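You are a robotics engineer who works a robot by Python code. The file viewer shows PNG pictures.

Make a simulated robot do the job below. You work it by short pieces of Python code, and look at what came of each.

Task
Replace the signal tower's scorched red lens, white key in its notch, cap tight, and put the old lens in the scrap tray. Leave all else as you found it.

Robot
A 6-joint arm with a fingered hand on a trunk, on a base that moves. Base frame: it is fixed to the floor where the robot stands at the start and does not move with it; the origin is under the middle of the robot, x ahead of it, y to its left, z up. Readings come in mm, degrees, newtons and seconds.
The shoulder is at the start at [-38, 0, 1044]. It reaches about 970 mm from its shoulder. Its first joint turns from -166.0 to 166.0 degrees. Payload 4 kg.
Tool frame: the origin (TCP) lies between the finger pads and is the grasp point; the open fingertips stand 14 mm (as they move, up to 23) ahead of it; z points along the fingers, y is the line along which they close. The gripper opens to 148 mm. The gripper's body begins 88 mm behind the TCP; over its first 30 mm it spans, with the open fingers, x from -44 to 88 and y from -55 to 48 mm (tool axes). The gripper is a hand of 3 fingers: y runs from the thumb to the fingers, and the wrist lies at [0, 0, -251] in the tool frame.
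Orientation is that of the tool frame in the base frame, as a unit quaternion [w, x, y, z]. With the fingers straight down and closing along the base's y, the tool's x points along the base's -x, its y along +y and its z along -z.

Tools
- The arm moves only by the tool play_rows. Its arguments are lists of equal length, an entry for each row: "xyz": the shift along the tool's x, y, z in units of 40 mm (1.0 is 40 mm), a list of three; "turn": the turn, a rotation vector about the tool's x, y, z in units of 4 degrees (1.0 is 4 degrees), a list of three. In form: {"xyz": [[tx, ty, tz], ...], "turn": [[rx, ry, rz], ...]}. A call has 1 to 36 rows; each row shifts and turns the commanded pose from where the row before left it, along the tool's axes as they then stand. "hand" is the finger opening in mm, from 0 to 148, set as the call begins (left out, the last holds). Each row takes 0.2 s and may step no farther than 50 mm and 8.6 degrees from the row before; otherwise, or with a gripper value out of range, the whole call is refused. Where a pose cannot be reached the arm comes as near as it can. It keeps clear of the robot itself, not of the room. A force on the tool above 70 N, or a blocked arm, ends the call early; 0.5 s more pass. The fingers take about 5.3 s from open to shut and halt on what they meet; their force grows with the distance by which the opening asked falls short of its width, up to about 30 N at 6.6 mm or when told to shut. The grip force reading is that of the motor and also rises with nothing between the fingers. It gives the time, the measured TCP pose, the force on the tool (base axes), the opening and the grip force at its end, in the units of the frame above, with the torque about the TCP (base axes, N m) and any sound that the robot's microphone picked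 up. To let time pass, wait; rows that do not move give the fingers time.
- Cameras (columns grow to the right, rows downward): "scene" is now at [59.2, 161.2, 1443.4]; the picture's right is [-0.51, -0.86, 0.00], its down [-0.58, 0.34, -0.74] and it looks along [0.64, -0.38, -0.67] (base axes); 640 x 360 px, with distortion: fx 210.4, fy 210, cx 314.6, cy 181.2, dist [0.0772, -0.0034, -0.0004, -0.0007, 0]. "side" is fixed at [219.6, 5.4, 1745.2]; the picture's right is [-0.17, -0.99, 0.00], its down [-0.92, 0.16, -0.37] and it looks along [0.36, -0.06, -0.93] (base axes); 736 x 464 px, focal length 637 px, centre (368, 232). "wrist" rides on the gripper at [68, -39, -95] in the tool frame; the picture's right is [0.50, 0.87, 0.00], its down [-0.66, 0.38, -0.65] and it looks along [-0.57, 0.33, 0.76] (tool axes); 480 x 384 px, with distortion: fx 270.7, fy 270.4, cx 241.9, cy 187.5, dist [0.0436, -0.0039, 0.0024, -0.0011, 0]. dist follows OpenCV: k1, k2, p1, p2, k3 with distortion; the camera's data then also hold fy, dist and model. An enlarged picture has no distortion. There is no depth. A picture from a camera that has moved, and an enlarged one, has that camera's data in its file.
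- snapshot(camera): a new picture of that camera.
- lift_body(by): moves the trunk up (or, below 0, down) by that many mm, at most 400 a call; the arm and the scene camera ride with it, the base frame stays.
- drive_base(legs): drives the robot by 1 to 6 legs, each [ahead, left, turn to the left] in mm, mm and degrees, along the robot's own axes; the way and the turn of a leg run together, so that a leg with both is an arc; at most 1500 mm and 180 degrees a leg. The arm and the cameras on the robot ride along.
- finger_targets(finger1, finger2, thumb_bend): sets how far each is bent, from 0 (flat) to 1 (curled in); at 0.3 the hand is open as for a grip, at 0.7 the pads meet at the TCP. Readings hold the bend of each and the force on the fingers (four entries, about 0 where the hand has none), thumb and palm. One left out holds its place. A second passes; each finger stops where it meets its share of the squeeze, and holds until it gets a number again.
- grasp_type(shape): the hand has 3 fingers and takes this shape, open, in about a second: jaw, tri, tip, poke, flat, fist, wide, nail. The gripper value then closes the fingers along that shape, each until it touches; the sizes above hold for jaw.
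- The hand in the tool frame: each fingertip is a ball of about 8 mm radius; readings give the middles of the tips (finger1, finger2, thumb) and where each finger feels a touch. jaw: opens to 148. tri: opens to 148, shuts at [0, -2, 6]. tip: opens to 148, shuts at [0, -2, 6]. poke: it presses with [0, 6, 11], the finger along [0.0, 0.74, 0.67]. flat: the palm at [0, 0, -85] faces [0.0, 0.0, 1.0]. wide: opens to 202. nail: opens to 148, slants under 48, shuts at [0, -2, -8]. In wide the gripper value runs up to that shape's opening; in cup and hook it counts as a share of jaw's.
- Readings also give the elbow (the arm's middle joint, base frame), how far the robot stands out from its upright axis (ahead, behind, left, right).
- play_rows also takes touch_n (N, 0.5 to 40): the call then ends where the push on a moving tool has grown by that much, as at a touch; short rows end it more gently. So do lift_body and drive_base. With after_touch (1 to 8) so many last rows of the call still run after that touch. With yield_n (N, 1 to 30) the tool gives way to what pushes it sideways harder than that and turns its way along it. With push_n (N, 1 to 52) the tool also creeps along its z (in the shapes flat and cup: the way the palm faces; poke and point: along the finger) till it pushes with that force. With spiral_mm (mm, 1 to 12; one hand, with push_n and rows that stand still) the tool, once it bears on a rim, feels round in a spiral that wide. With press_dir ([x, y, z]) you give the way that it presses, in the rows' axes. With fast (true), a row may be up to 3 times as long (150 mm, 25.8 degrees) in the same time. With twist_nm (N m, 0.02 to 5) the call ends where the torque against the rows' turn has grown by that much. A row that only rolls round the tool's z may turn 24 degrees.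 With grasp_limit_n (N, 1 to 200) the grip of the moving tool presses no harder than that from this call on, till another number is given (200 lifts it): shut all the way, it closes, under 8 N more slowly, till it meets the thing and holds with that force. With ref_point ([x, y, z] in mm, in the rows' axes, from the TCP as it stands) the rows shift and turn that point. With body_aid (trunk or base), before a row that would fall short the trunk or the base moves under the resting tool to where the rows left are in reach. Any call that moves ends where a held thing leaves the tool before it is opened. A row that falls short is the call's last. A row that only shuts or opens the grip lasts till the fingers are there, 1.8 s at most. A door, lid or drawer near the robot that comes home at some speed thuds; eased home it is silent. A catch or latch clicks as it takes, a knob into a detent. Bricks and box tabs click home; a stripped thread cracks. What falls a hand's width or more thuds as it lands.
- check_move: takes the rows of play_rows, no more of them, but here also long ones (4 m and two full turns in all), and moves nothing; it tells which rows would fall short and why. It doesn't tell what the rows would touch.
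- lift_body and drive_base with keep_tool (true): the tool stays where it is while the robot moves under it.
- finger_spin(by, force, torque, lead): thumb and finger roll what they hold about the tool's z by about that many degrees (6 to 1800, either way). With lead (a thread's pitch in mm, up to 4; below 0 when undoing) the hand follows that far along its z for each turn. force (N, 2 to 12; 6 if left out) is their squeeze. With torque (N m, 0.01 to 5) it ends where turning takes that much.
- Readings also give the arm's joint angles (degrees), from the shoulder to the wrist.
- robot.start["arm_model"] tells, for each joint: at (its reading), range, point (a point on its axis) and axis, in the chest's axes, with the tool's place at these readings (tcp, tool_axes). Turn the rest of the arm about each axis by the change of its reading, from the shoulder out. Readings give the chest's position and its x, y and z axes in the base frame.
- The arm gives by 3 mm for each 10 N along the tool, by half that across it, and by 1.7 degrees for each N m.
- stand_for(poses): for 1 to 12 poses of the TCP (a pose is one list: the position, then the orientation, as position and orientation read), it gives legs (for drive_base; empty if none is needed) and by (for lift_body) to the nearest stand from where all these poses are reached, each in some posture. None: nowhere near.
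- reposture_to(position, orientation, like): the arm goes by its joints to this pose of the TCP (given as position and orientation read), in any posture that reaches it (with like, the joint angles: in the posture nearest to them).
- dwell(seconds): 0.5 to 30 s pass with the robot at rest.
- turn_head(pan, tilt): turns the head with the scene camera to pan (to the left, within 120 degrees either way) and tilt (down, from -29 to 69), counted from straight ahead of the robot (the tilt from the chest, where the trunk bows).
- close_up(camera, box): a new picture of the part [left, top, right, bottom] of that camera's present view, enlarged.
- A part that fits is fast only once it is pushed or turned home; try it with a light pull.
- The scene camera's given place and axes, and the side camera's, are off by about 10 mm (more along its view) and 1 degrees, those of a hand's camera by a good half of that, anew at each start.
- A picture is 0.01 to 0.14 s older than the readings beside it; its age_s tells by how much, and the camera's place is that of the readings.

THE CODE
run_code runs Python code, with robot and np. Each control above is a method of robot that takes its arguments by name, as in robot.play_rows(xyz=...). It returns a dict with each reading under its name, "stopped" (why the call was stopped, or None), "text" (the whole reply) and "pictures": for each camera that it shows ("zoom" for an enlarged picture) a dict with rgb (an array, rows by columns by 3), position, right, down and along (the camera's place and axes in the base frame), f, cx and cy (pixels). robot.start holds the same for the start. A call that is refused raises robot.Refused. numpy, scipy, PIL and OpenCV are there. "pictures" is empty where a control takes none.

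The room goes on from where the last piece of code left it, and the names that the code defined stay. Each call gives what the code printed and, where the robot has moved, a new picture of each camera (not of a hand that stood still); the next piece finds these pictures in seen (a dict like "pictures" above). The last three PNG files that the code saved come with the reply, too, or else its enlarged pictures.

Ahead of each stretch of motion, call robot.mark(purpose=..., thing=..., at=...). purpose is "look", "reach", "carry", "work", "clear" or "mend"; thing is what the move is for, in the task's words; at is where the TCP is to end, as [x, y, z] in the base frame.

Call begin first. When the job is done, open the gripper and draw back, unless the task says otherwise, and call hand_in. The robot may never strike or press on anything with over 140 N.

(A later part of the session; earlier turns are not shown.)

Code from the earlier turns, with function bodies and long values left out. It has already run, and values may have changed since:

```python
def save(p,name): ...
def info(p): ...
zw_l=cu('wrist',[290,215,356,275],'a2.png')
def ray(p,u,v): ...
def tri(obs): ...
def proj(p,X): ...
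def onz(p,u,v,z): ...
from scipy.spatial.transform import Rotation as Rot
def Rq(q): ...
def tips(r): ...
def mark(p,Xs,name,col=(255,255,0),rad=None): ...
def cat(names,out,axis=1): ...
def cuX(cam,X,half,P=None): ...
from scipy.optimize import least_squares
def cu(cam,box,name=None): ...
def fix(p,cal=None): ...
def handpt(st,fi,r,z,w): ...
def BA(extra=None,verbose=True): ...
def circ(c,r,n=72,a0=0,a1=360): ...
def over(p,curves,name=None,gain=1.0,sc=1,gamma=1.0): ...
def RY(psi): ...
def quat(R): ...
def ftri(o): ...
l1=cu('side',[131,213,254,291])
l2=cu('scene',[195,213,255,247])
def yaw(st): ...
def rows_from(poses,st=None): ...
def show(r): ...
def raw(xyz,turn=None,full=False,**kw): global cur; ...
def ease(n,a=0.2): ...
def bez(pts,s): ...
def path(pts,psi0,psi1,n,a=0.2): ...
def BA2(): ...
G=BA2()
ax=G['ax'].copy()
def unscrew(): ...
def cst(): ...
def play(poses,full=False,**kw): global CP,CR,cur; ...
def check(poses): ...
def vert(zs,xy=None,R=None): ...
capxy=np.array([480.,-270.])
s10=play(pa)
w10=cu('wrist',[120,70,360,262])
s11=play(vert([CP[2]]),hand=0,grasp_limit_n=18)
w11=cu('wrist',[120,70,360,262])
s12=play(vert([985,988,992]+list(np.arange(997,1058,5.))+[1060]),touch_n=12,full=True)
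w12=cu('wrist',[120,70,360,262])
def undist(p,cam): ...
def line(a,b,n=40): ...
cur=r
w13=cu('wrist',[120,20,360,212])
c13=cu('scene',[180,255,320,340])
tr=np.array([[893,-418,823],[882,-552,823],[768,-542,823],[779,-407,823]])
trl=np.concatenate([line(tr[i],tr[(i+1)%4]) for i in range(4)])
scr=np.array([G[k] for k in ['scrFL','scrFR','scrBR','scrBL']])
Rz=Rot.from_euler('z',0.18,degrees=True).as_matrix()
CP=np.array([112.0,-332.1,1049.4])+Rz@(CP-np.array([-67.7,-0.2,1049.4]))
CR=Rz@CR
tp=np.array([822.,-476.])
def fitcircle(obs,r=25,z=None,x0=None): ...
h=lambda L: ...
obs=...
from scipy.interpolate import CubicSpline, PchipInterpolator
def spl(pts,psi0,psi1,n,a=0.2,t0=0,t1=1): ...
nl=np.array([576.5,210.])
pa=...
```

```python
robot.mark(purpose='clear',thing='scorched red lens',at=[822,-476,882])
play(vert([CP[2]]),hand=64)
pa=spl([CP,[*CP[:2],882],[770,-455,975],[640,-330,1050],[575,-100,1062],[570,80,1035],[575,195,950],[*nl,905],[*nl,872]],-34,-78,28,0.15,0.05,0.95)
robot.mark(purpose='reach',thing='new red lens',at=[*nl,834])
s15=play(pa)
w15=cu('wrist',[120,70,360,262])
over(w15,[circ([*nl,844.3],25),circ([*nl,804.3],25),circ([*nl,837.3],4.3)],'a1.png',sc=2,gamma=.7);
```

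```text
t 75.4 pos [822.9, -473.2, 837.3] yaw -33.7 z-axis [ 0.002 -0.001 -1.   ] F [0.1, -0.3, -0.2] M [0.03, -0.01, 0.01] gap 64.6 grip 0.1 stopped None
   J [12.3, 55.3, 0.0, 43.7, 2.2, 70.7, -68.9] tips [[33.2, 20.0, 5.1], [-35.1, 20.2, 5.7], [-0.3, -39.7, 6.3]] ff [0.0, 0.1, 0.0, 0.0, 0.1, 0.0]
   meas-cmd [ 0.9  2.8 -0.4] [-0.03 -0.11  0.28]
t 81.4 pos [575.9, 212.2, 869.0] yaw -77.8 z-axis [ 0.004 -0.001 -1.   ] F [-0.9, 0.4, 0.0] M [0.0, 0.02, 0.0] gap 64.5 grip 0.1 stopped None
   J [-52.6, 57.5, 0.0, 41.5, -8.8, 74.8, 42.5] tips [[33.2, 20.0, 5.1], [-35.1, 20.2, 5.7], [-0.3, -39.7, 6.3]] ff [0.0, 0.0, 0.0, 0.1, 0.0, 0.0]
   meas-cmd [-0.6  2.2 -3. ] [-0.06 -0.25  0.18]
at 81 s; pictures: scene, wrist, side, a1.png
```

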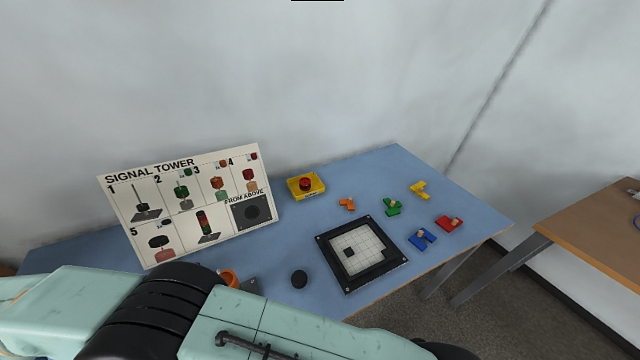

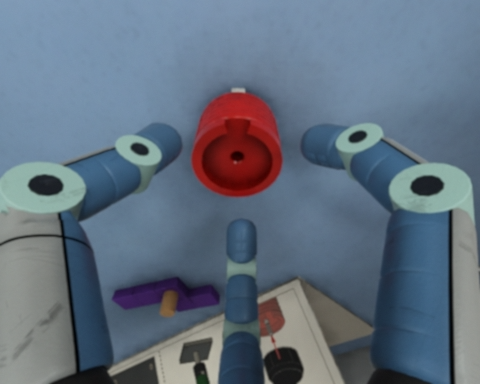

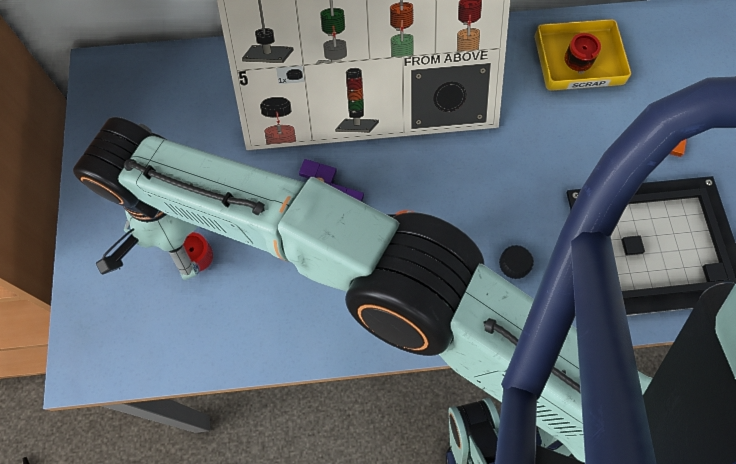

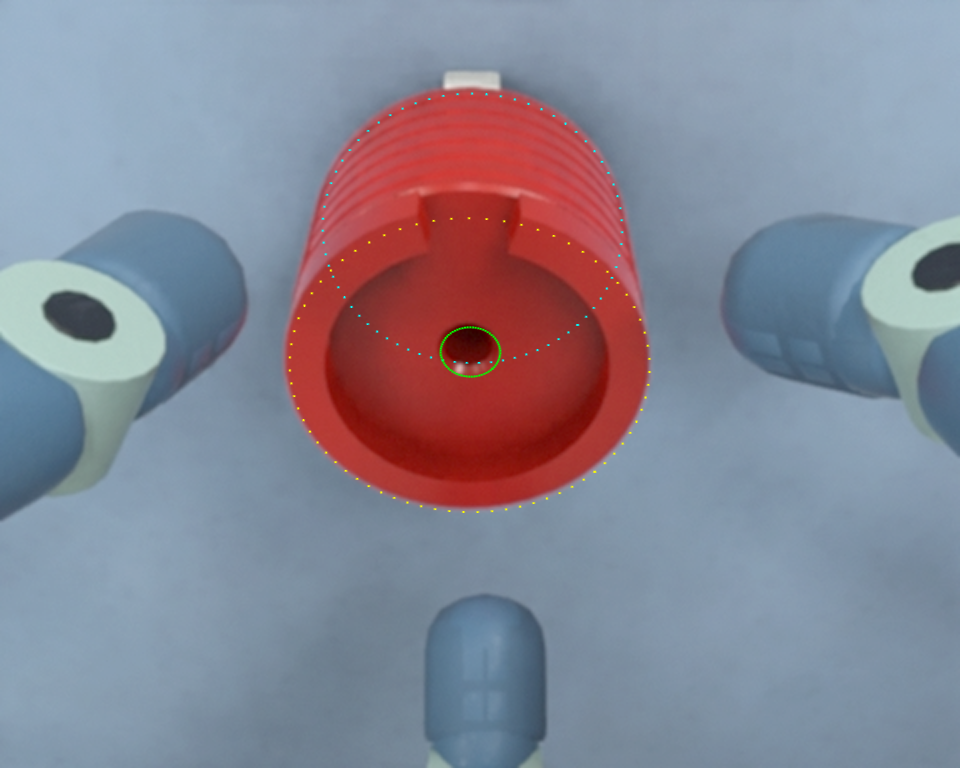

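```python
CP=CP+np.array([-0.2,2.2,-2.0]); nl=np.array([576.0,210.2])
robot.mark(purpose='reach',thing='new red lens',at=[*nl,833.5])
play(path([CP,[*nl,860],[*nl,833.5]],-78,-78,5,0.35),hand=60)
w16a=cu('wrist',[120,70,360,262])
s16=play(vert([CP[2]]),hand=0,grasp_limit_n=20)
w16=cu('wrist',[120,70,360,262])
cs=[circ([*nl,844.3],25),circ([*nl,804.3],25),circ([*nl,837.3],4.3)]
over(w16a,cs,'a1.png',sc=2,gamma=.7);over(w16,cs,'a2.png',sc=2,gamma=.7);
```

```text
t 82.7 pos [575.9, 211.3, 832.7] yaw -77.8 z-axis [ 0.004 -0.001 -1.   ] F [0.1, 0.0, -1.0] M [0.01, 0.02, -0.02] gap 59.1 grip 0.1 stopped None
   J [-52.2, 59.0, 0.0, 44.4, -8.9, 70.3, 42.8] tips [[32.4, 19.5, 5.9], [-33.5, 20.2, 5.7], [0.8, -37.3, 5.4]] ff [0.1, 0.0, 0.1, 0.0, 0.0, 0.1]
   meas-cmd [-0.1  1.1 -0.8] [-0.06 -0.25  0.18]
t 83.8 pos [576.0, 211.3, 832.6] yaw -77.8 z-axis [ 0.004 -0.001 -1.   ] F [0.8, 0.1, -1.4] M [-0.04, -0.01, 0.0] gap 44.1 grip 20.0 stopped None
   J [-52.2, 59.0, 0.0, 44.5, -8.9, 70.2, 42.8] tips [[24.2, 14.3, 4.5], [-28.3, 16.5, 5.9], [0.8, -28.6, 5.7]] ff [16.9, 18.0, 0.1, 0.1, 18.0, 0.0]
   meas-cmd [ 0.   1.1 -0.9] [-0.06 -0.25  0.18]
at 84 s; pictures: scene, wrist, side, a1.png, a2.png
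```

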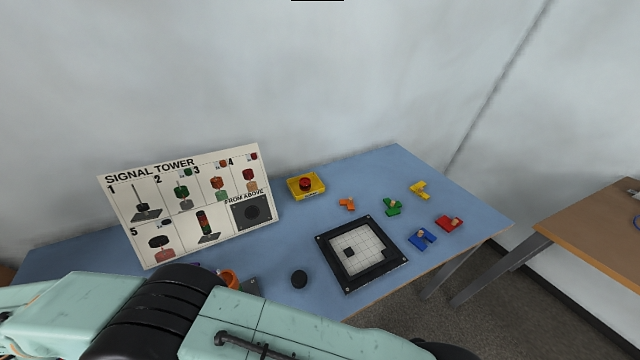

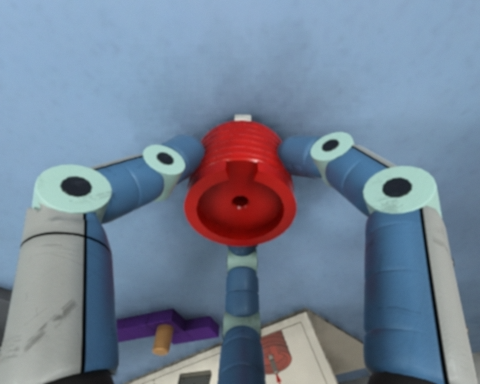

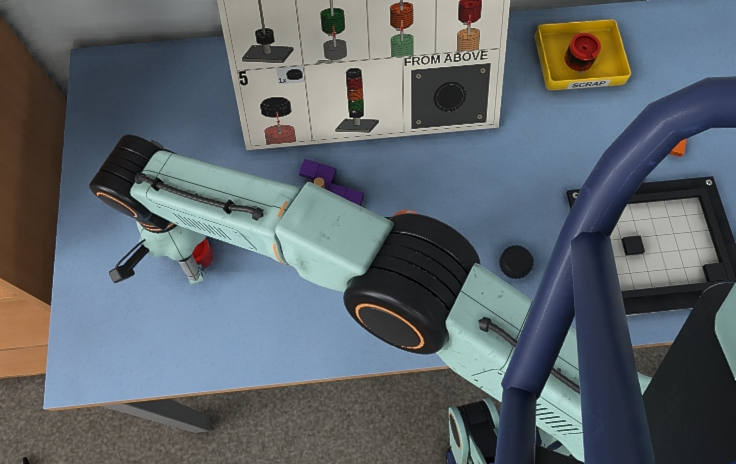

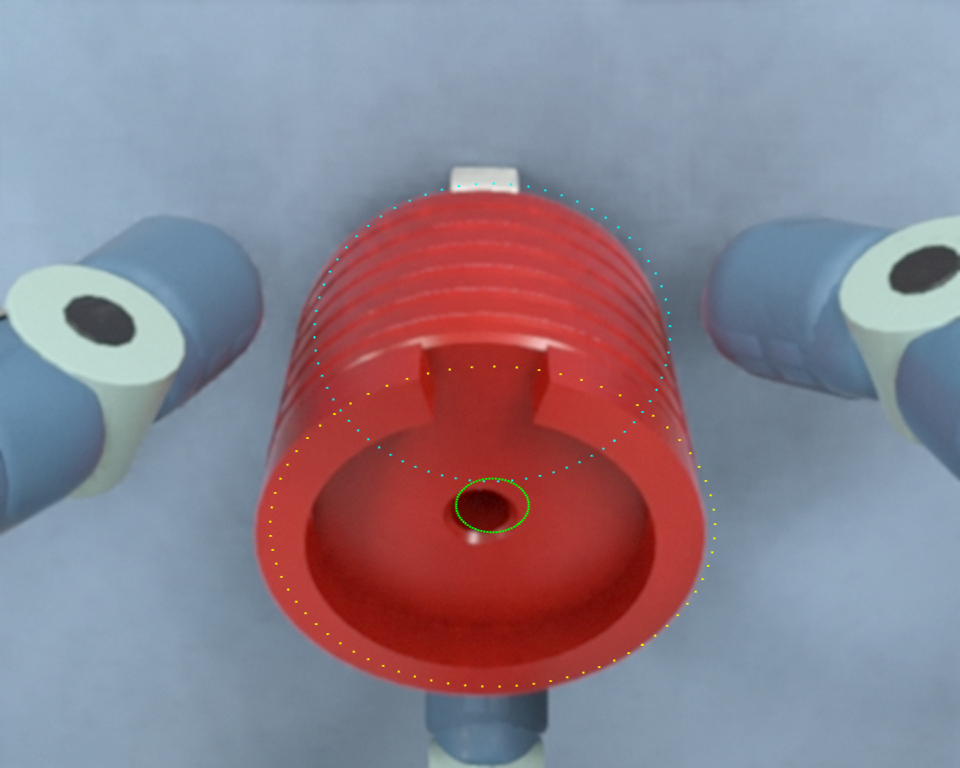

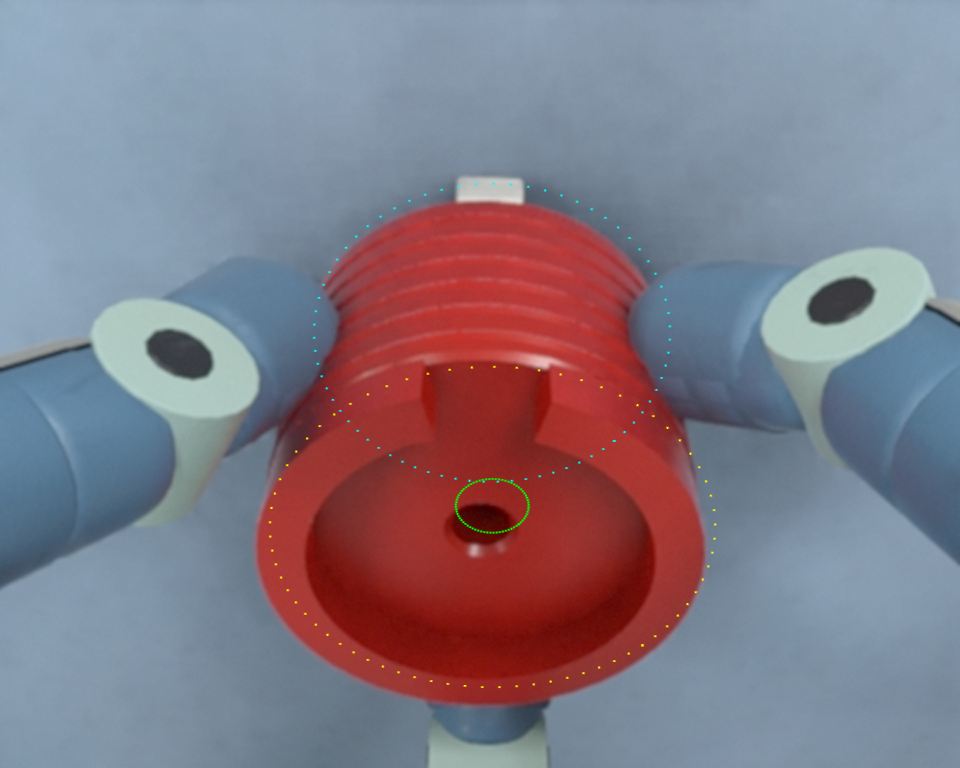

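```python
CP=CP+np.array([0,0.6,-0.5])
tg=np.array([509.0,-96.8])
pa=path([CP,[*nl,1000],[560,140,1130],[*tg,1100],[*tg,1054]],-78,-33,16,0.25)
print([p.round(0).tolist() for p,R in pa]); check(pa)
robot.mark(purpose='carry',thing='new red lens',at=[*tg,982])
s17=play(pa)
w17=cu('wrist',[110,30,370,238+16]); c17=cu('scene',[150,205,290,310]); d17=cu('side',[330,150,490,280])
cs=[circ([*ax,953.6],25),circ([*ax,1004.5],1.8),scr]
over(w17,cs,'a1.png',sc=2.5,gamma=.7);over(c17,cs,'a2.png',sc=2,gamma=.7);over(d17,cs,'a3.png',sc=2,gamma=.7);
```

```text
[[576.0, 211.0, 838.0], [576.0, 210.0, 853.0], [576.0, 208.0, 878.0], [574.0, 203.0, 913.0], [572.0, 192.0, 952.0], [568.0, 175.0, 989.0], [563.0, 151.0, 1021.0], [556.0, 121.0, 1047.0], [549.0, 87.0, 1067.0], [541.0, 49.0, 1080.0], [532.0, 10.0, 1086.0], [524.0, -29.0, 1086.0], [516.0, -63.0, 1080.0], [511.0, -86.0, 1070.0], [509.0, -96.0, 1059.0], [509.0, -97.0, 1054.0]]
every row is in reach
fingertips at the last pose, as now bent (base frame): [[496.0, -72.0, 1049.0], [541.0, -98.0, 1048.0], [493.0, -121.0, 1048.0]]
t 87.5 pos [510.3, -96.7, 1054.7] yaw -33.1 z-axis [-0.001 -0.002 -1.   ] F [0.0, -0.5, -1.0] M [0.01, -0.02, 0.01] gap 44.1 grip 20.2 stopped None
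   J [-36.4, 1.7, 0.0, 102.9, -6.7, 67.1, -18.1] tips [[24.2, 14.3, 4.5], [-28.3, 16.5, 5.9], [0.8, -28.6, 5.7]] ff [16.3, 18.9, 0.0, 0.1, 18.4, 0.1]
   meas-cmd [1.3 0.1 0.7] [-0.11  0.03 -0.13]
at 87 s; pictures: scene, wrist, side, a1.png, a2.png, a3.png
```

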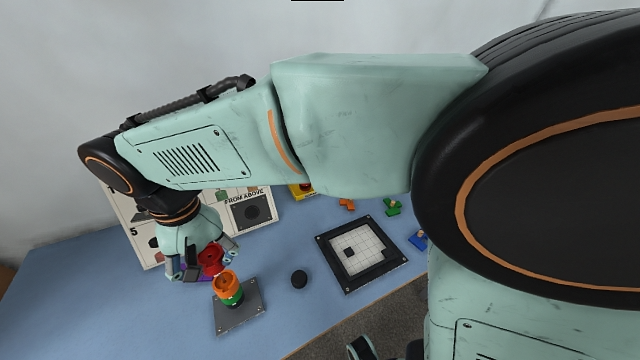

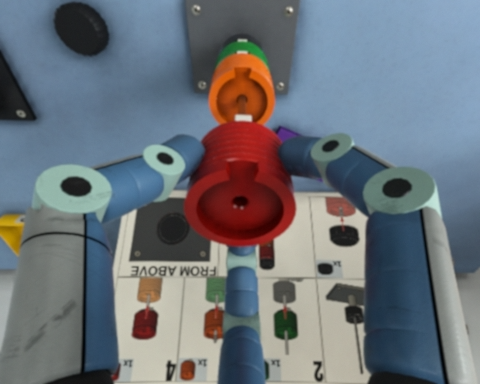

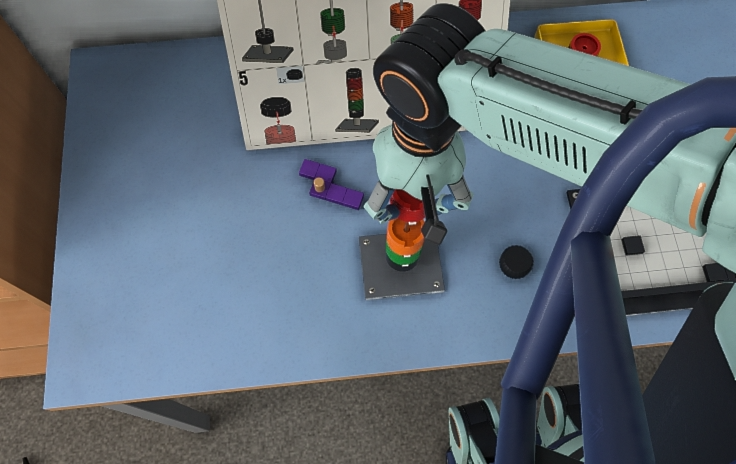

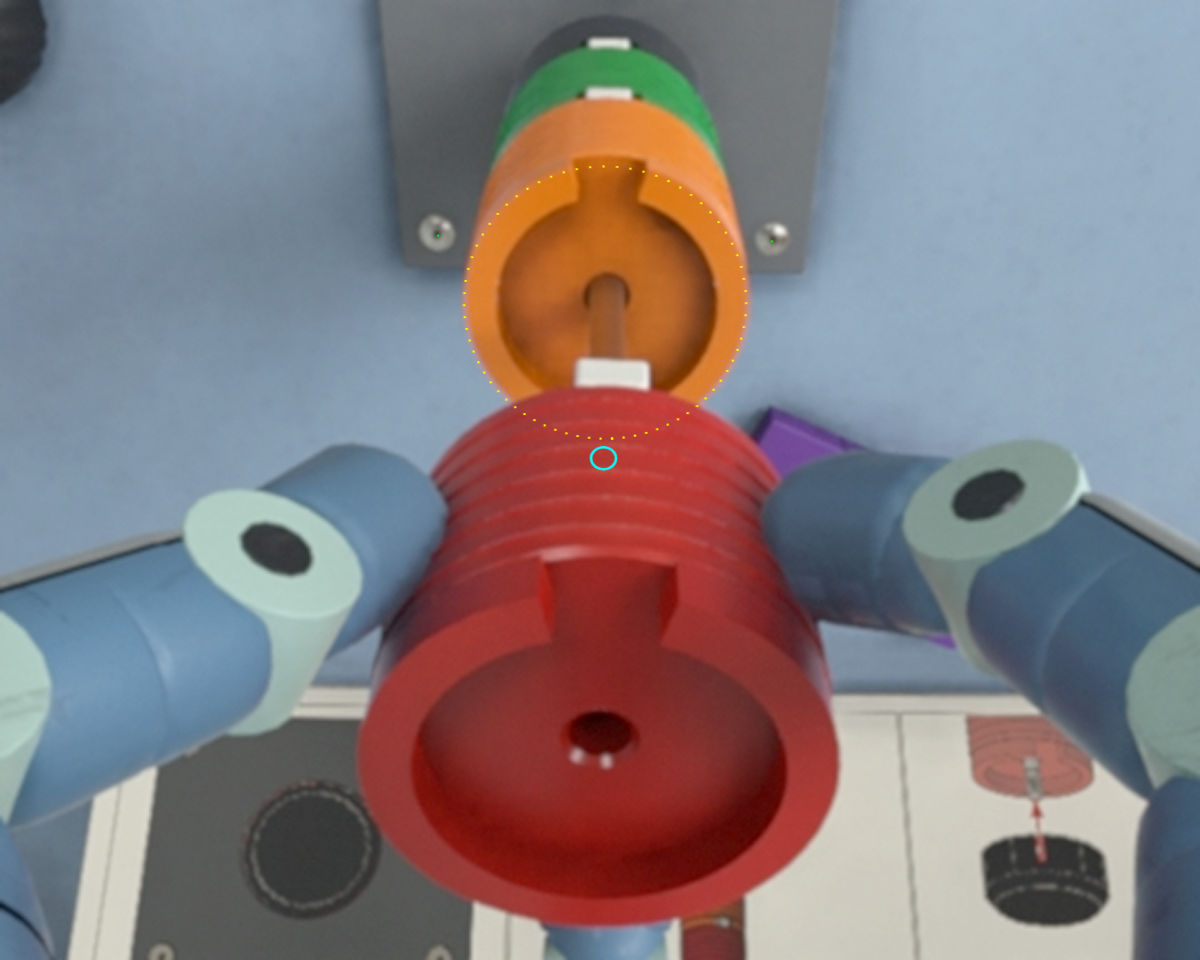

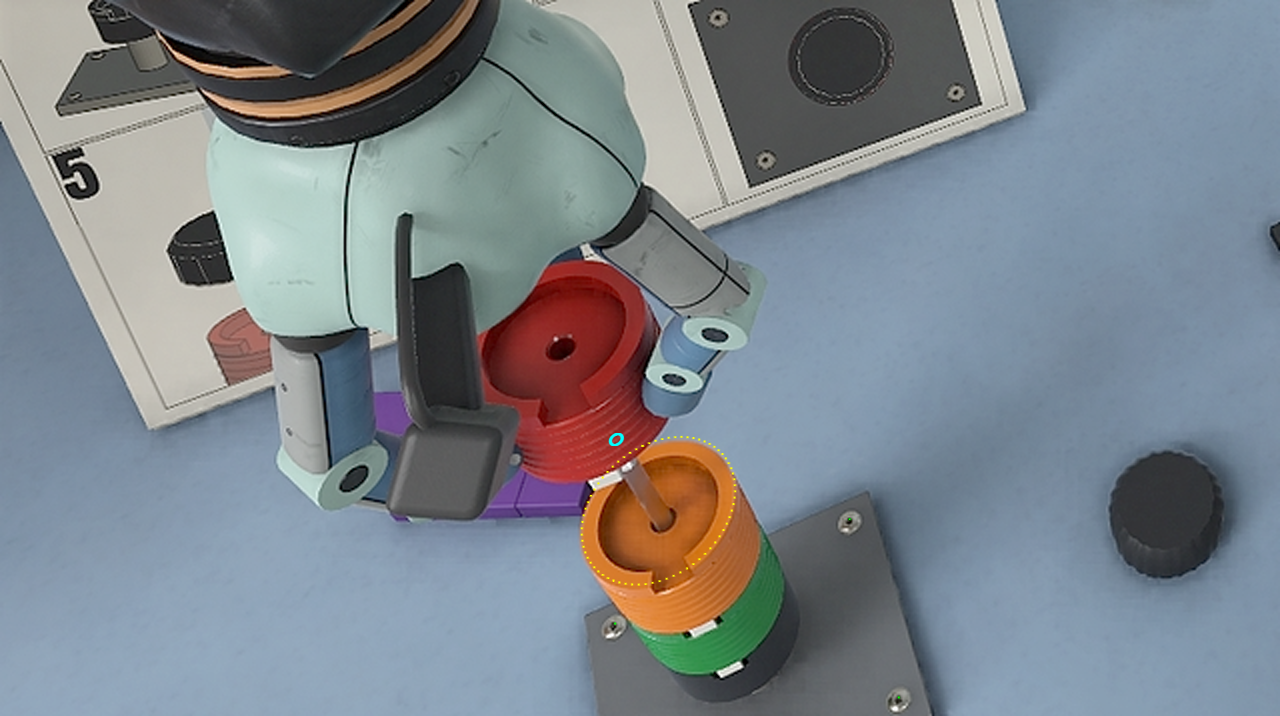

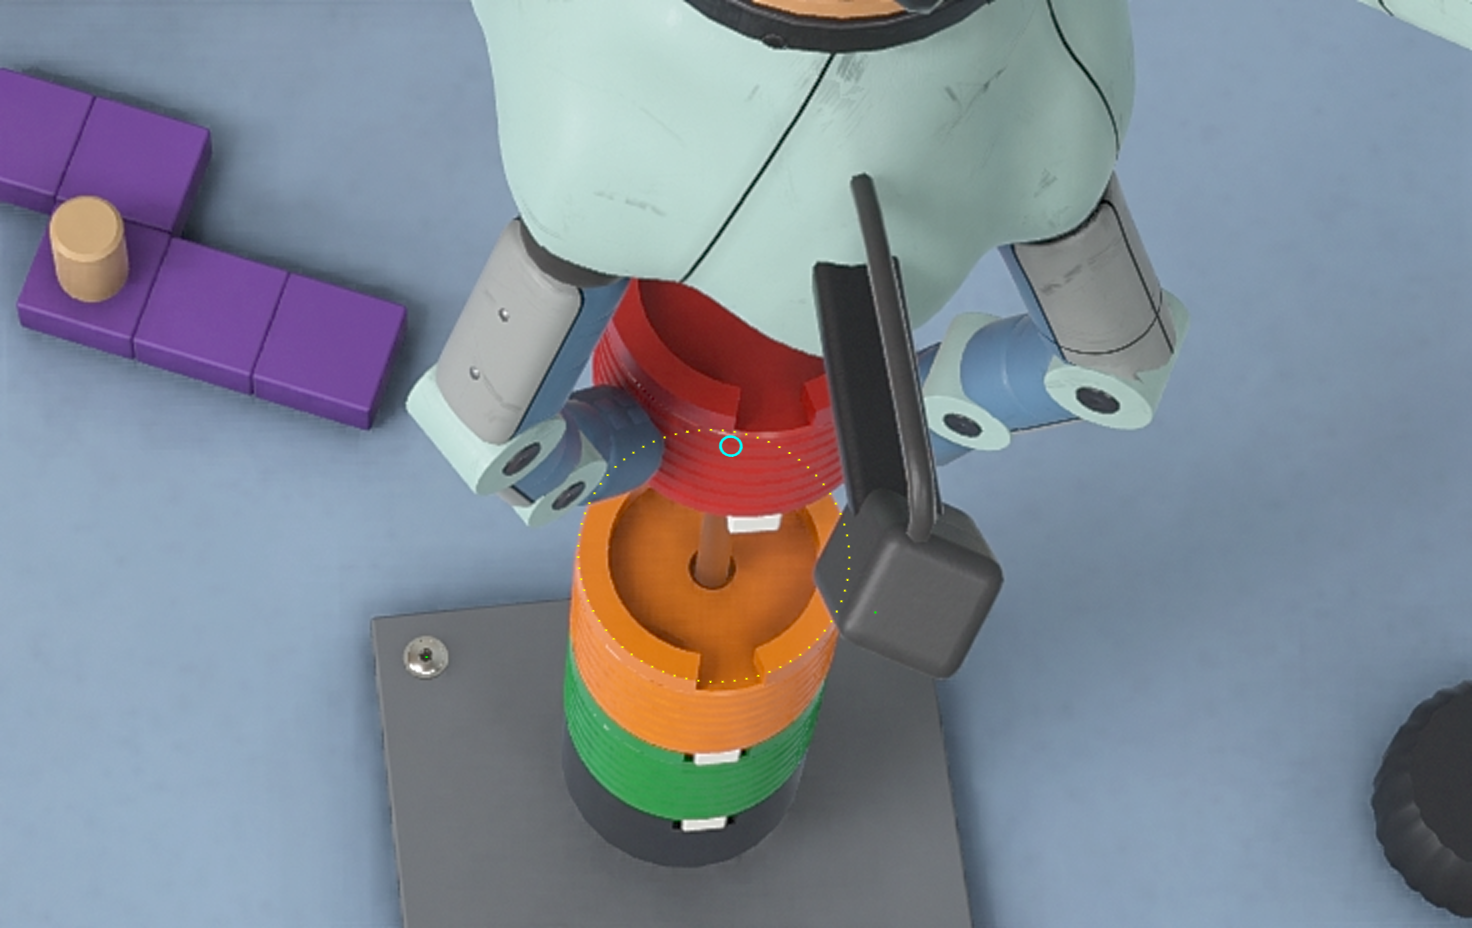

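```python
from scipy.ndimage import map_coordinates, gaussian_filter
def edges(p,c,r,arcs,w=6):
    q=fix(p); im=gaussian_filter(np.sqrt(p['rgb']/255.),(1,1,0)); out=[]
    for a0,a1 in arcs:
        n=max(3,int((a1-a0)/4)); A=proj(q,circ(c,r,n,a0,a1)); B=proj(q,circ(c,r,n,a0+.5,a1+.5))
        for a,b in zip(A,B):
            t=(b-a)/np.linalg.norm(b-a); nn=np.array([t[1],-t[0]]); s=np.arange(-w,w+.01,.25); pts_=a+s[:,None]*nn
            v=np.stack([map_coordinates(im[...,k],[pts_[:,1],pts_[:,0]],order=3) for k in range(3)],1)
            g=np.linalg.norm(np.gradient(v,axis=0),axis=1); i=g.argmax()
            if 0<i<len(s)-1: out.append(pts_[i])
    return out
def fitc(p,c,r,arcs,fixz=False,it=3,w=7):
    c=np.array(c,float)
    for k in range(it):
        E=edges(p,c,r,arcs,w if k==0 else 3); q=fix(p); z0=c[2]
        f=lambda x:[np.linalg.norm(onz(q,u,v,z0 if fixz else x[2])[:2]-x[:2])-r for u,v in E]+[1e-3*(x[2]-z0)]
        s=least_squares(f,c,loss='soft_l1',f_scale=.1); c=s.x
    return c.round(2),round(float(np.median(abs(s.fun))),3),len(E)
sc=lambda L,s:[(u/s,v/s) for u,v in L]
c0,_=fitcircle([(w17,sc([(359,765),(380,840),(450,899),(600,926),(750,890),(820,830),(838,765),(810,685),(678,603),(541,600),(385,695)],2.5))],x0=[511,-97,1066]); print(c0,_)
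print('new top',fitc(w17,c0,25,[(-150,150)]))
print('new inner',fitc(w17,c0,19.5,[(-120,120)]))
print('new bottom',fitc(w17,c0-[0,0,40],25,[(135,160),(192,217)],fixz=True))
print('orange',fitc(w17,[*ax,953.6],25,[(50,155),(197,300)]),fitc(w17,[*ax,953.6],25,[(50,155),(197,300)],fixz=True))
print('old top w10',fitc(w10,[510,-97,993.6],25,[(-150,150)]),s10['position'])
print('old top w11',fitc(w11,[510.5,-97,993.6],25,[(-150,150)]),s11['position'])
print('old top w12',fitc(w12,[509.5,-97.5,1070.2],25,[(-150,150)]),s12['position'])
print('orange w12',fitc(w12,[*ax,953.6],25,[(50,110),(240,300)],fixz=True))
print('hole',ftri([(w17,601/2.5,737/2.5),(c17,561/2,348/2)]))
print('key',ftri([(w17,613/2.5,374/2.5),(d17,755/2,523/2),(c17,604/2,482/2)]))
print('key2',ftri([(w17,609/2.5,93/2.5),(d17,717/2,758/2),(c17,703/2,629/2)]))
print('notch L',ftri([(w17,678/2.5,603/2.5),(d17,738/2,416/2),(c17,543/2,416/2)]))
print('notch R',ftri([(w17,541/2.5,600/2.5),(d17,817/2,406/2),(c17,589/2,398/2)]))
```

```text
[ 513.875  -97.5   1066.985] 0.4657728929116609
new top (array([ 513.01,  -97.43, 1067.07]), 0.13, 74)
new inner (array([ 512.57,  -97.31, 1067.47]), 0.076, 60)
new bottom (array([ 512.92,  -97.16, 1026.99]), 0.066, 12)
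orange (array([510.62, -96.88, 952.14]), 0.086, 48) (array([510.11, -96.86, 953.6 ]), 0.223, 49)
old top w10 (array([508.79, -96.98, 993.71]), 0.056, 75) [512.0, -96.2, 982.7]
old top w11 (array([508.35, -96.45, 994.81]), 0.15, 75) [511.7, -96.1, 982.6]
old top w12 (array([ 509.12,  -96.4 , 1071.47]), 0.142, 75) [510.4, -97.2, 1059.2]
orange w12 (array([509.52, -97.37, 953.6 ]), 0.123, 30)
hole (array([ 510.7,  -97.3, 1062.5]), [0.5, 0.5])
key (array([ 487. ,  -94.6, 1025.5]), [0.5, 0.8, 1.1])
key2 (array([485.5, -95. , 909.9]), [0.1, 0.6, 0.7])
notch L (array([ 489.7,  -89.6, 1066.7]), [1.1, 0.7, 1.1])
notch R (array([ 489.4, -102.1, 1066. ]), [1.0, 1.0, 1.1])
at 87 s; pictures: none, as the robot has not moved
```

```python
for nm,p,s,k,k2 in [('wrist',w17,2.5,(613,374),(609,93)),('side',d17,2,(755,523),(717,758)),('scene',c17,2,(604,482),(703,629))]:
    a=onz(fix(p),k[0]/s,k[1]/s,1023.6); b=onz(fix(p),k2[0]/s,k2[1]/s,910); print(nm,a,b,a-b)
for nm,p,s,L,O in [('wrist',w17,2.5,[(678,603),(541,600)],[(645,171),(573,169)]),('side',d17,2,[(738,416),(817,406)],[(700,679),(765,671)]),('scene',c17,2,[(543,416),(589,398)],[(652,584),(693,567)])]:
    a=np.array([onz(fix(p),u/s,v/s,1067) for u,v in L]); b=np.array([onz(fix(p),u/s,v/s,953.4) for u,v in O]); print(nm,a.mean(0)-b.mean(0))
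print('scene top',fitc(c17,[511,-97,1067],19.5,[(215,330)],fixz=True),fitc(c17,[510,-97,953.4],19.5,[(-140,20),(70,150)],fixz=True))
print('scene hole',onz(fix(c17),561/2,348/2,1060.3))
print('side',fitc(d17,[512,-97,1067],19.5,[(85,155)],fixz=True),fitc(d17,[510,-97,953.4],19.5,[(60,155),(195,250)],fixz=True))
for u,v in [(678,603),(541,600),(662,640),(551,638)]:
    d=onz(fix(w17),u/2.5,v/2.5,1067.1)[:2]-[512.9,-97.4]; print(np.degrees(np.arctan2(d[1],d[0]))%360)
for u,v in [(645,171),(573,169),(638,202),(579,200)]:
    d=onz(fix(w17),u/2.5,v/2.5,952.14)[:2]-[510.62,-96.88]; print(np.degrees(np.arctan2(d[1],d[0]))%360)
```

```text
wrist [ 488.433  -94.527 1023.6  ] [485.568 -95.03  910.   ] [  2.865   0.503 113.6  ]
side [ 488.319  -95.516 1023.6  ] [485.985 -95.403 910.   ] [  2.334  -0.113 113.6  ]
scene [ 486.915  -93.94  1023.6  ] [484.781 -94.739 910.   ] [  2.134   0.799 113.6  ]
wrist [  3.398   0.045 113.6  ]
side [  2.943  -0.671 113.6  ]
scene [  1.92   -0.481 113.6  ]
scene top (array([ 512.22,  -97.46, 1067.  ]), 0.019, 28) (array([509.82, -96.39, 953.4 ]), 0.166, 60)
scene hole [ 511.783  -97.254 1060.3  ]
side (array([ 513.49,  -98.1 , 1067.  ]), 0.018, 17) (array([510.61, -96.99, 953.4 ]), 0.075, 36)
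158.87549870691745
189.2803160061513
158.63091396215418
189.8399082305302
161.50556728151147
189.58671578529598
160.60751937221633
190.1730028178102
at 87 s; pictures: none, as the robot has not moved
```

```python
tg=CP[:2]+np.array([-2.5,0.6])
robot.mark(purpose='carry',thing='new red lens',at=[508,-96,981])
s18=play(path([CP,[*tg,CP[2]-3],[*tg,CP[2]-13]],-33,-31.8,3,0.3))
w18=cu('wrist',[110,30,370,254]); c18=cu('scene',[150,205,290,310]); d18=cu('side',[330,150,490,280])
a=fitc(w18,[510.5,-96.9,1054],25,[(-150,150)],w=12); b=fitc(w18,[*ax,953.4],25,[(80,155),(197,270)],fixz=True); print('wrist',a,b,a[0]-b[0])
a=fitc(c18,[510,-97,1054],19.5,[(215,330)],fixz=True); b=fitc(c18,[510,-96.5,953.4],19.5,[(-140,-10),(90,150)],fixz=True); print('scene',a,b,a[0]-b[0])
a=fitc(d18,[511,-97.3,1054],19.5,[(85,155)],fixz=True); b=fitc(d18,[510.6,-97,953.4],19.5,[(80,155),(195,230)],fixz=True); print('side',a,b,a[0]-b[0])
```

```text
t 88.6 pos [506.9, -95.9, 1040.3] yaw -31.9 z-axis [ 0.001 -0.003 -1.   ] F [-0.4, 0.4, -0.5] M [-0.02, 0.0, 0.02] gap 44.1 grip 20.0 stopped None
   J [-36.6, 2.0, 0.0, 104.8, -6.9, 64.9, -18.9] tips [[23.4, 14.7, 5.3], [-28.3, 15.8, 6.3], [0.8, -28.6, 5.7]] ff [15.4, 19.7, 0.0, 0.0, 19.2, 0.0]
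   meas-cmd [ 0.4  0.3 -0.7] [-0.14 -0.08 -0.11]
wrist (array([ 510.4 ,  -96.94, 1052.95]), 0.144, 74) (array([510.43, -97.05, 953.4 ]), 0.09, 34) [-0.03  0.11 99.55]
scene (array([ 509.22,  -96.69, 1054.  ]), 0.014, 28) (array([509.42, -96.49, 953.4 ]), 0.129, 45) [ -0.2  -0.2 100.6]
side (array([ 510.71,  -97.19, 1054.  ]), 0.028, 16) (array([510.59, -97.02, 953.4 ]), 0.056, 26) [  0.12  -0.17 100.6 ]
at 89 s; pictures: scene, wrist, side, 131_zoom.png, 132_zoom.png, 133_zoom.png
```

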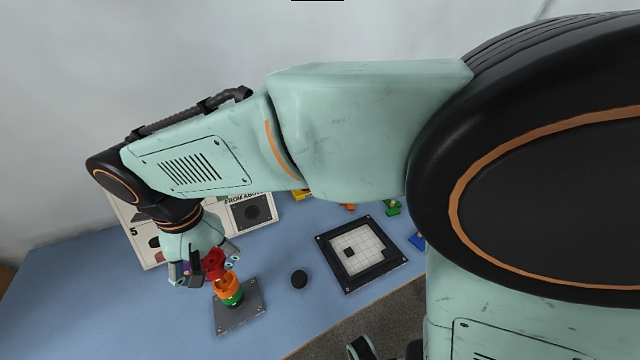

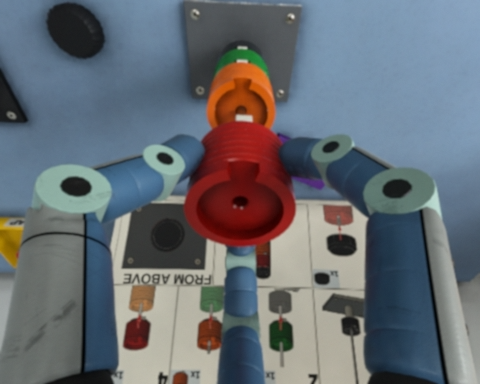

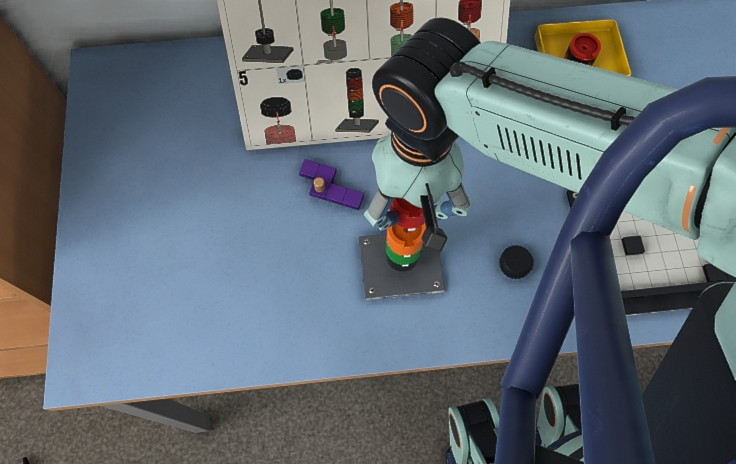

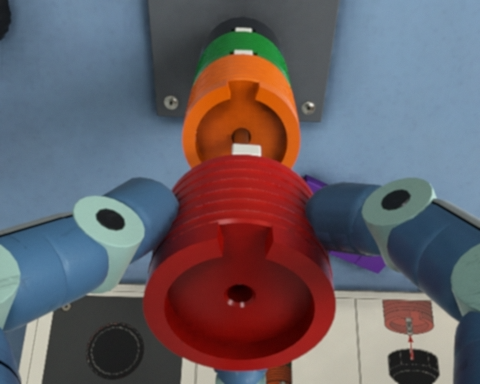

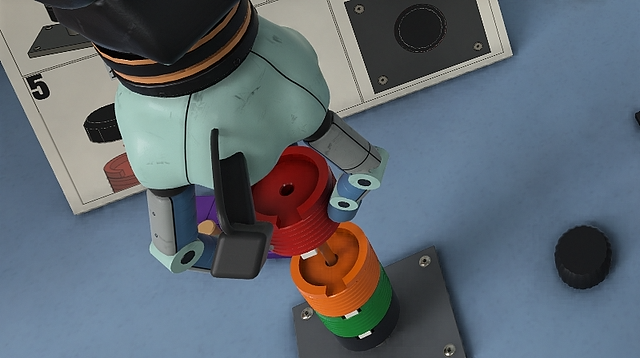

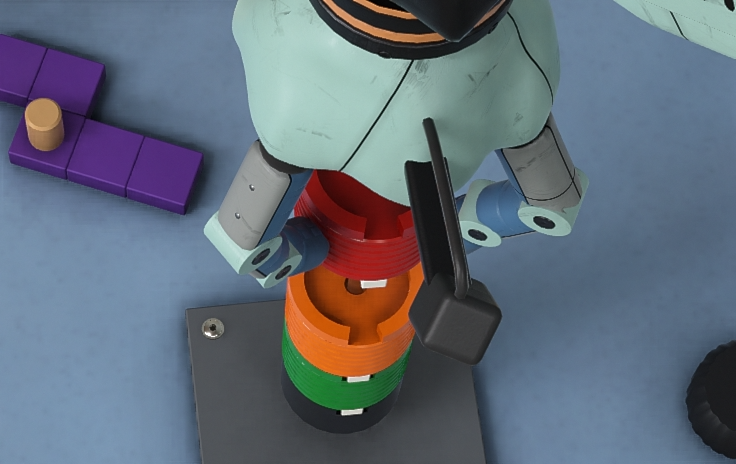

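```python
steps=[2]*5+[4.5]*9+[2.5]*3+[1.5]*5
zs=CP[2]-np.cumsum(steps); print(zs)
s19=play(vert(zs),touch_n=8,full=True)
w19=cu('wrist',[120,70,360,262]); c19=cu('scene',[180,255,280,311]); d19=cu('side',[345,185,468,263])
cs=[circ([*ax,993.7],25),circ([*ax,953.6],25),circ([*ax,1004.5],1.8)]
over(w19,cs,'a1.png',sc=2,gamma=.7);over(c19,[],'a2.png',sc=2,gamma=.7);
```

```text
[1039.  1037.  1035.  1033.  1031.  1026.5 1022.  1017.5 1013.  1008.5 1004.   999.5  995.   990.5  988.   985.5  983.   981.5  980.   978.5  977.   975.5]
time: 93.6
position: [506.9, -96.3, 979.9]
orientation: [0.001, 0.275, 0.962, -0.001]
contact_force: [-0.2, -0.1, 1.6]
wrist_torque: [0.02, -0.04, 0.0]
finger_gap: 44.3
grasp_force: 19.4
shape: jaw
bend: [0.59, 0.57, 0.58]
finger forces: [15.5, 20.8, 0.0, 0.0, 19.6, 0.0]
fingertips: [[24.6, 13.7, 5.2], [-28.4, 15.7, 5.3], [0.4, -28.8, 4.9]]
touch: [[19.3, 12.9, 4.9], [-24.1, 11.6, 5.2], [-0.6, -24.1, 6.0]]
joint angles: [-35.7, 5.7, 0.0, 110.6, -7.5, 55.4, -18.4]
elbow: [266.7, -285.0, 1396.8]
joints allow a turn about the tool's z of: [190.0, -150.0]
trunk travel left (down, up): [-195.0, 121.0]
robot x, y, heading: [177.0, -334.8, 0.2]
stands out: [399.0, 310.0, 362.0, 260.0]
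chest position: [112.0, -332.1, 1049.4]
chest axes: [[0.9836, 0.0032, -0.1805], [-0.0032, 1.0, 0.0001], [0.1805, 0.0005, 0.9836]]
head pan, tilt: [-30.5, 42.4]
stopped in row 22: the force on the tool changed by as much as was asked; the commanded pose now lies on the row's line, as far along as the tool got
   meas-cmd [ 0.4 -0.1  0. ] [-0.14 -0.08 -0.11]
at 94 s; pictures: scene, wrist, side, a1.png, a2.png
```

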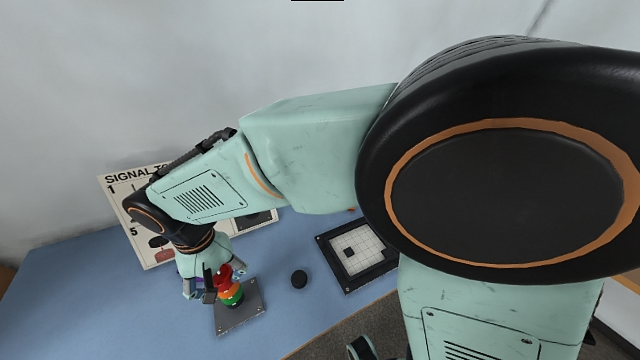

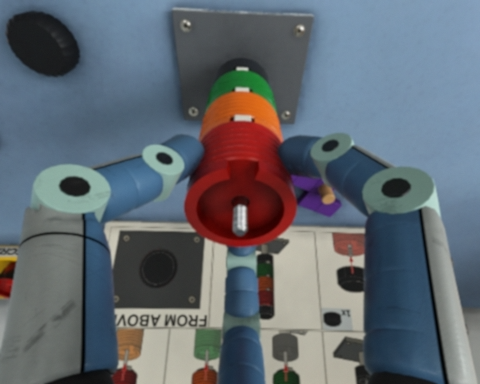

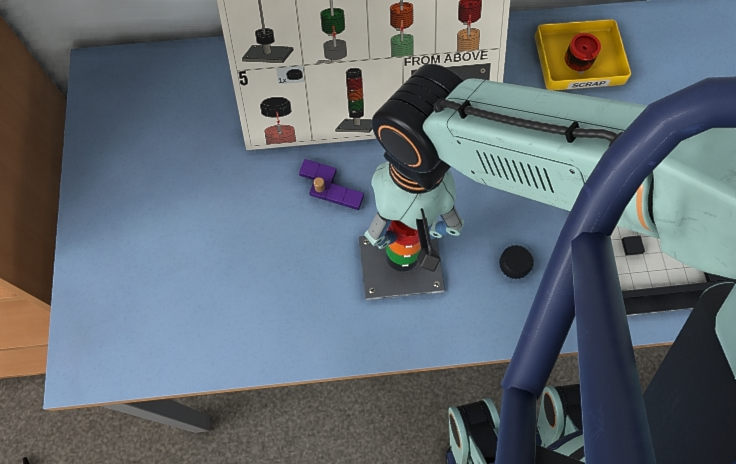

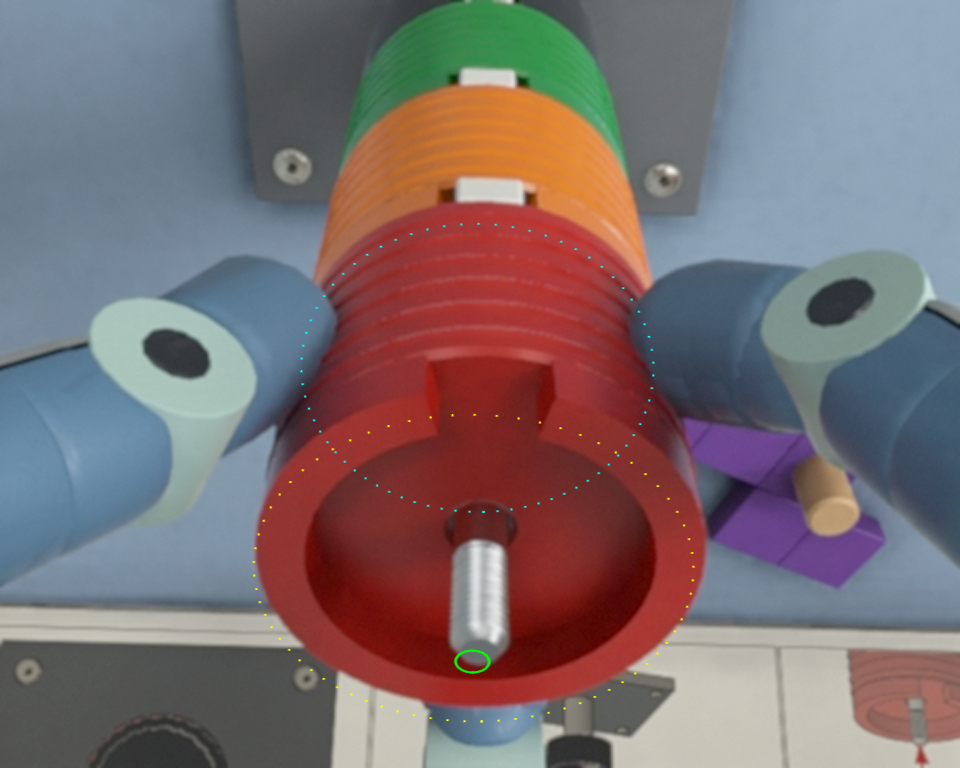

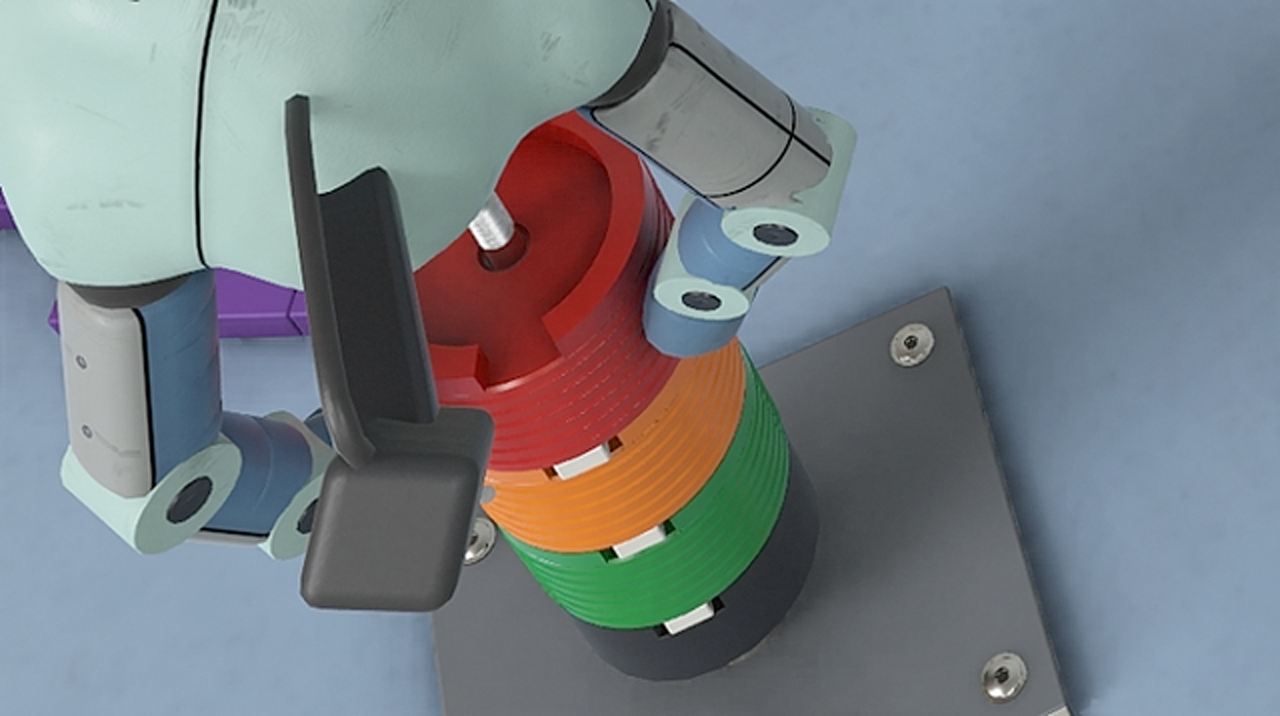

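```python
dc=cu('side',[455,222,578,300]); print(fitc(dc,[480,-270,819.8],20.6,[(0,360)],fixz=True))
pa=vert([984,995,1010,1026])+path([[*CP[:2],1026],[*CP[:2],1070],[*capxy,1100],[*capxy,960],[*capxy,850]],-31.8,40,13,0.15)
print([p.round(0).tolist() for p,R in pa]); 
xyz,turn=rows_from(pa+vert([813],capxy,RY(40)),cst()); t=robot.check_move(xyz=xyz,turn=turn)['text']; print(t)
if t.startswith('every'):
    robot.mark(purpose='clear',thing='new red lens',at=[507,-96,1030])
    play(vert([CP[2]]),hand=68)
    robot.mark(purpose='reach',thing='cap',at=[480,-270,814])
    s20=play(pa)
    w20=cu('wrist',[120,70,360,262]); d20=cu('side',[345,185,468,263]); c20=cu('scene',[180,255,280,311])
    over(w20,[circ([*capxy,819.8],20.7),circ([*capxy,798.5],24.5)],'a1.png',sc=2,gamma=.5)
    over(d20,cs,'a2.png',sc=2,gamma=.7)
```

```text
(array([ 481.91, -271.  ,  819.8 ]), 0.251, 65)
[[506.0, -96.0, 984.0], [506.0, -96.0, 995.0], [506.0, -96.0, 1010.0], [506.0, -96.0, 1026.0], [506.0, -98.0, 1034.0], [504.0, -116.0, 1049.0], [499.0, -145.0, 1057.0], [494.0, -175.0, 1055.0], [490.0, -204.0, 1045.0], [486.0, -228.0, 1026.0], [484.0, -246.0, 1001.0], [482.0, -258.0, 973.0], [481.0, -265.0, 943.0], [480.0, -268.0, 912.0], [480.0, -270.0, 882.0], [480.0, -270.0, 858.0], [480.0, -270.0, 850.0]]
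every row is in reach
fingertips at the last pose, as now bent (base frame): [[454.0, -275.0, 808.0], [492.0, -240.0, 808.0], [500.0, -292.0, 808.0]]
t 94.7 pos [506.8, -95.4, 979.1] yaw -31.9 z-axis [ 0.001 -0.003 -1.   ] F [0.7, -0.6, -0.5] M [-0.01, -0.01, -0.02] gap 68.3 grip 0.0 stopped None
   J [-35.8, 5.8, 0.0, 110.7, -7.5, 55.3, -18.4] tips [[36.3, 21.4, 5.9], [-37.2, 22.3, 5.5], [0.5, -41.7, 5.6]] ff [0.0, 0.0, 0.0, 0.1, 0.0, 0.0]
   meas-cmd [ 0.3  0.8 -0.8] [-0.14 -0.08 -0.11]
t 98.5 pos [480.6, -270.5, 850.1] yaw 40.0 z-axis [ 0.002 -0.006 -1.   ] F [0.1, -0.2, 0.4] M [-0.01, 0.02, 0.01] gap 68.1 grip 0.1 stopped None
   J [-10.9, 7.5, 0.0, 134.7, -5.0, 27.6, -114.7] tips [[36.3, 21.4, 5.9], [-37.0, 21.2, 6.1], [0.5, -41.7, 5.6]] ff [0.0, 0.0, 0.0, 0.0, 0.1, 0.0]
   meas-cmd [ 0.6 -0.5  0.1] [-0.32 -0.12 -0.01]
at 99 s; pictures: scene, wrist, side, a1.png, a2.png
```

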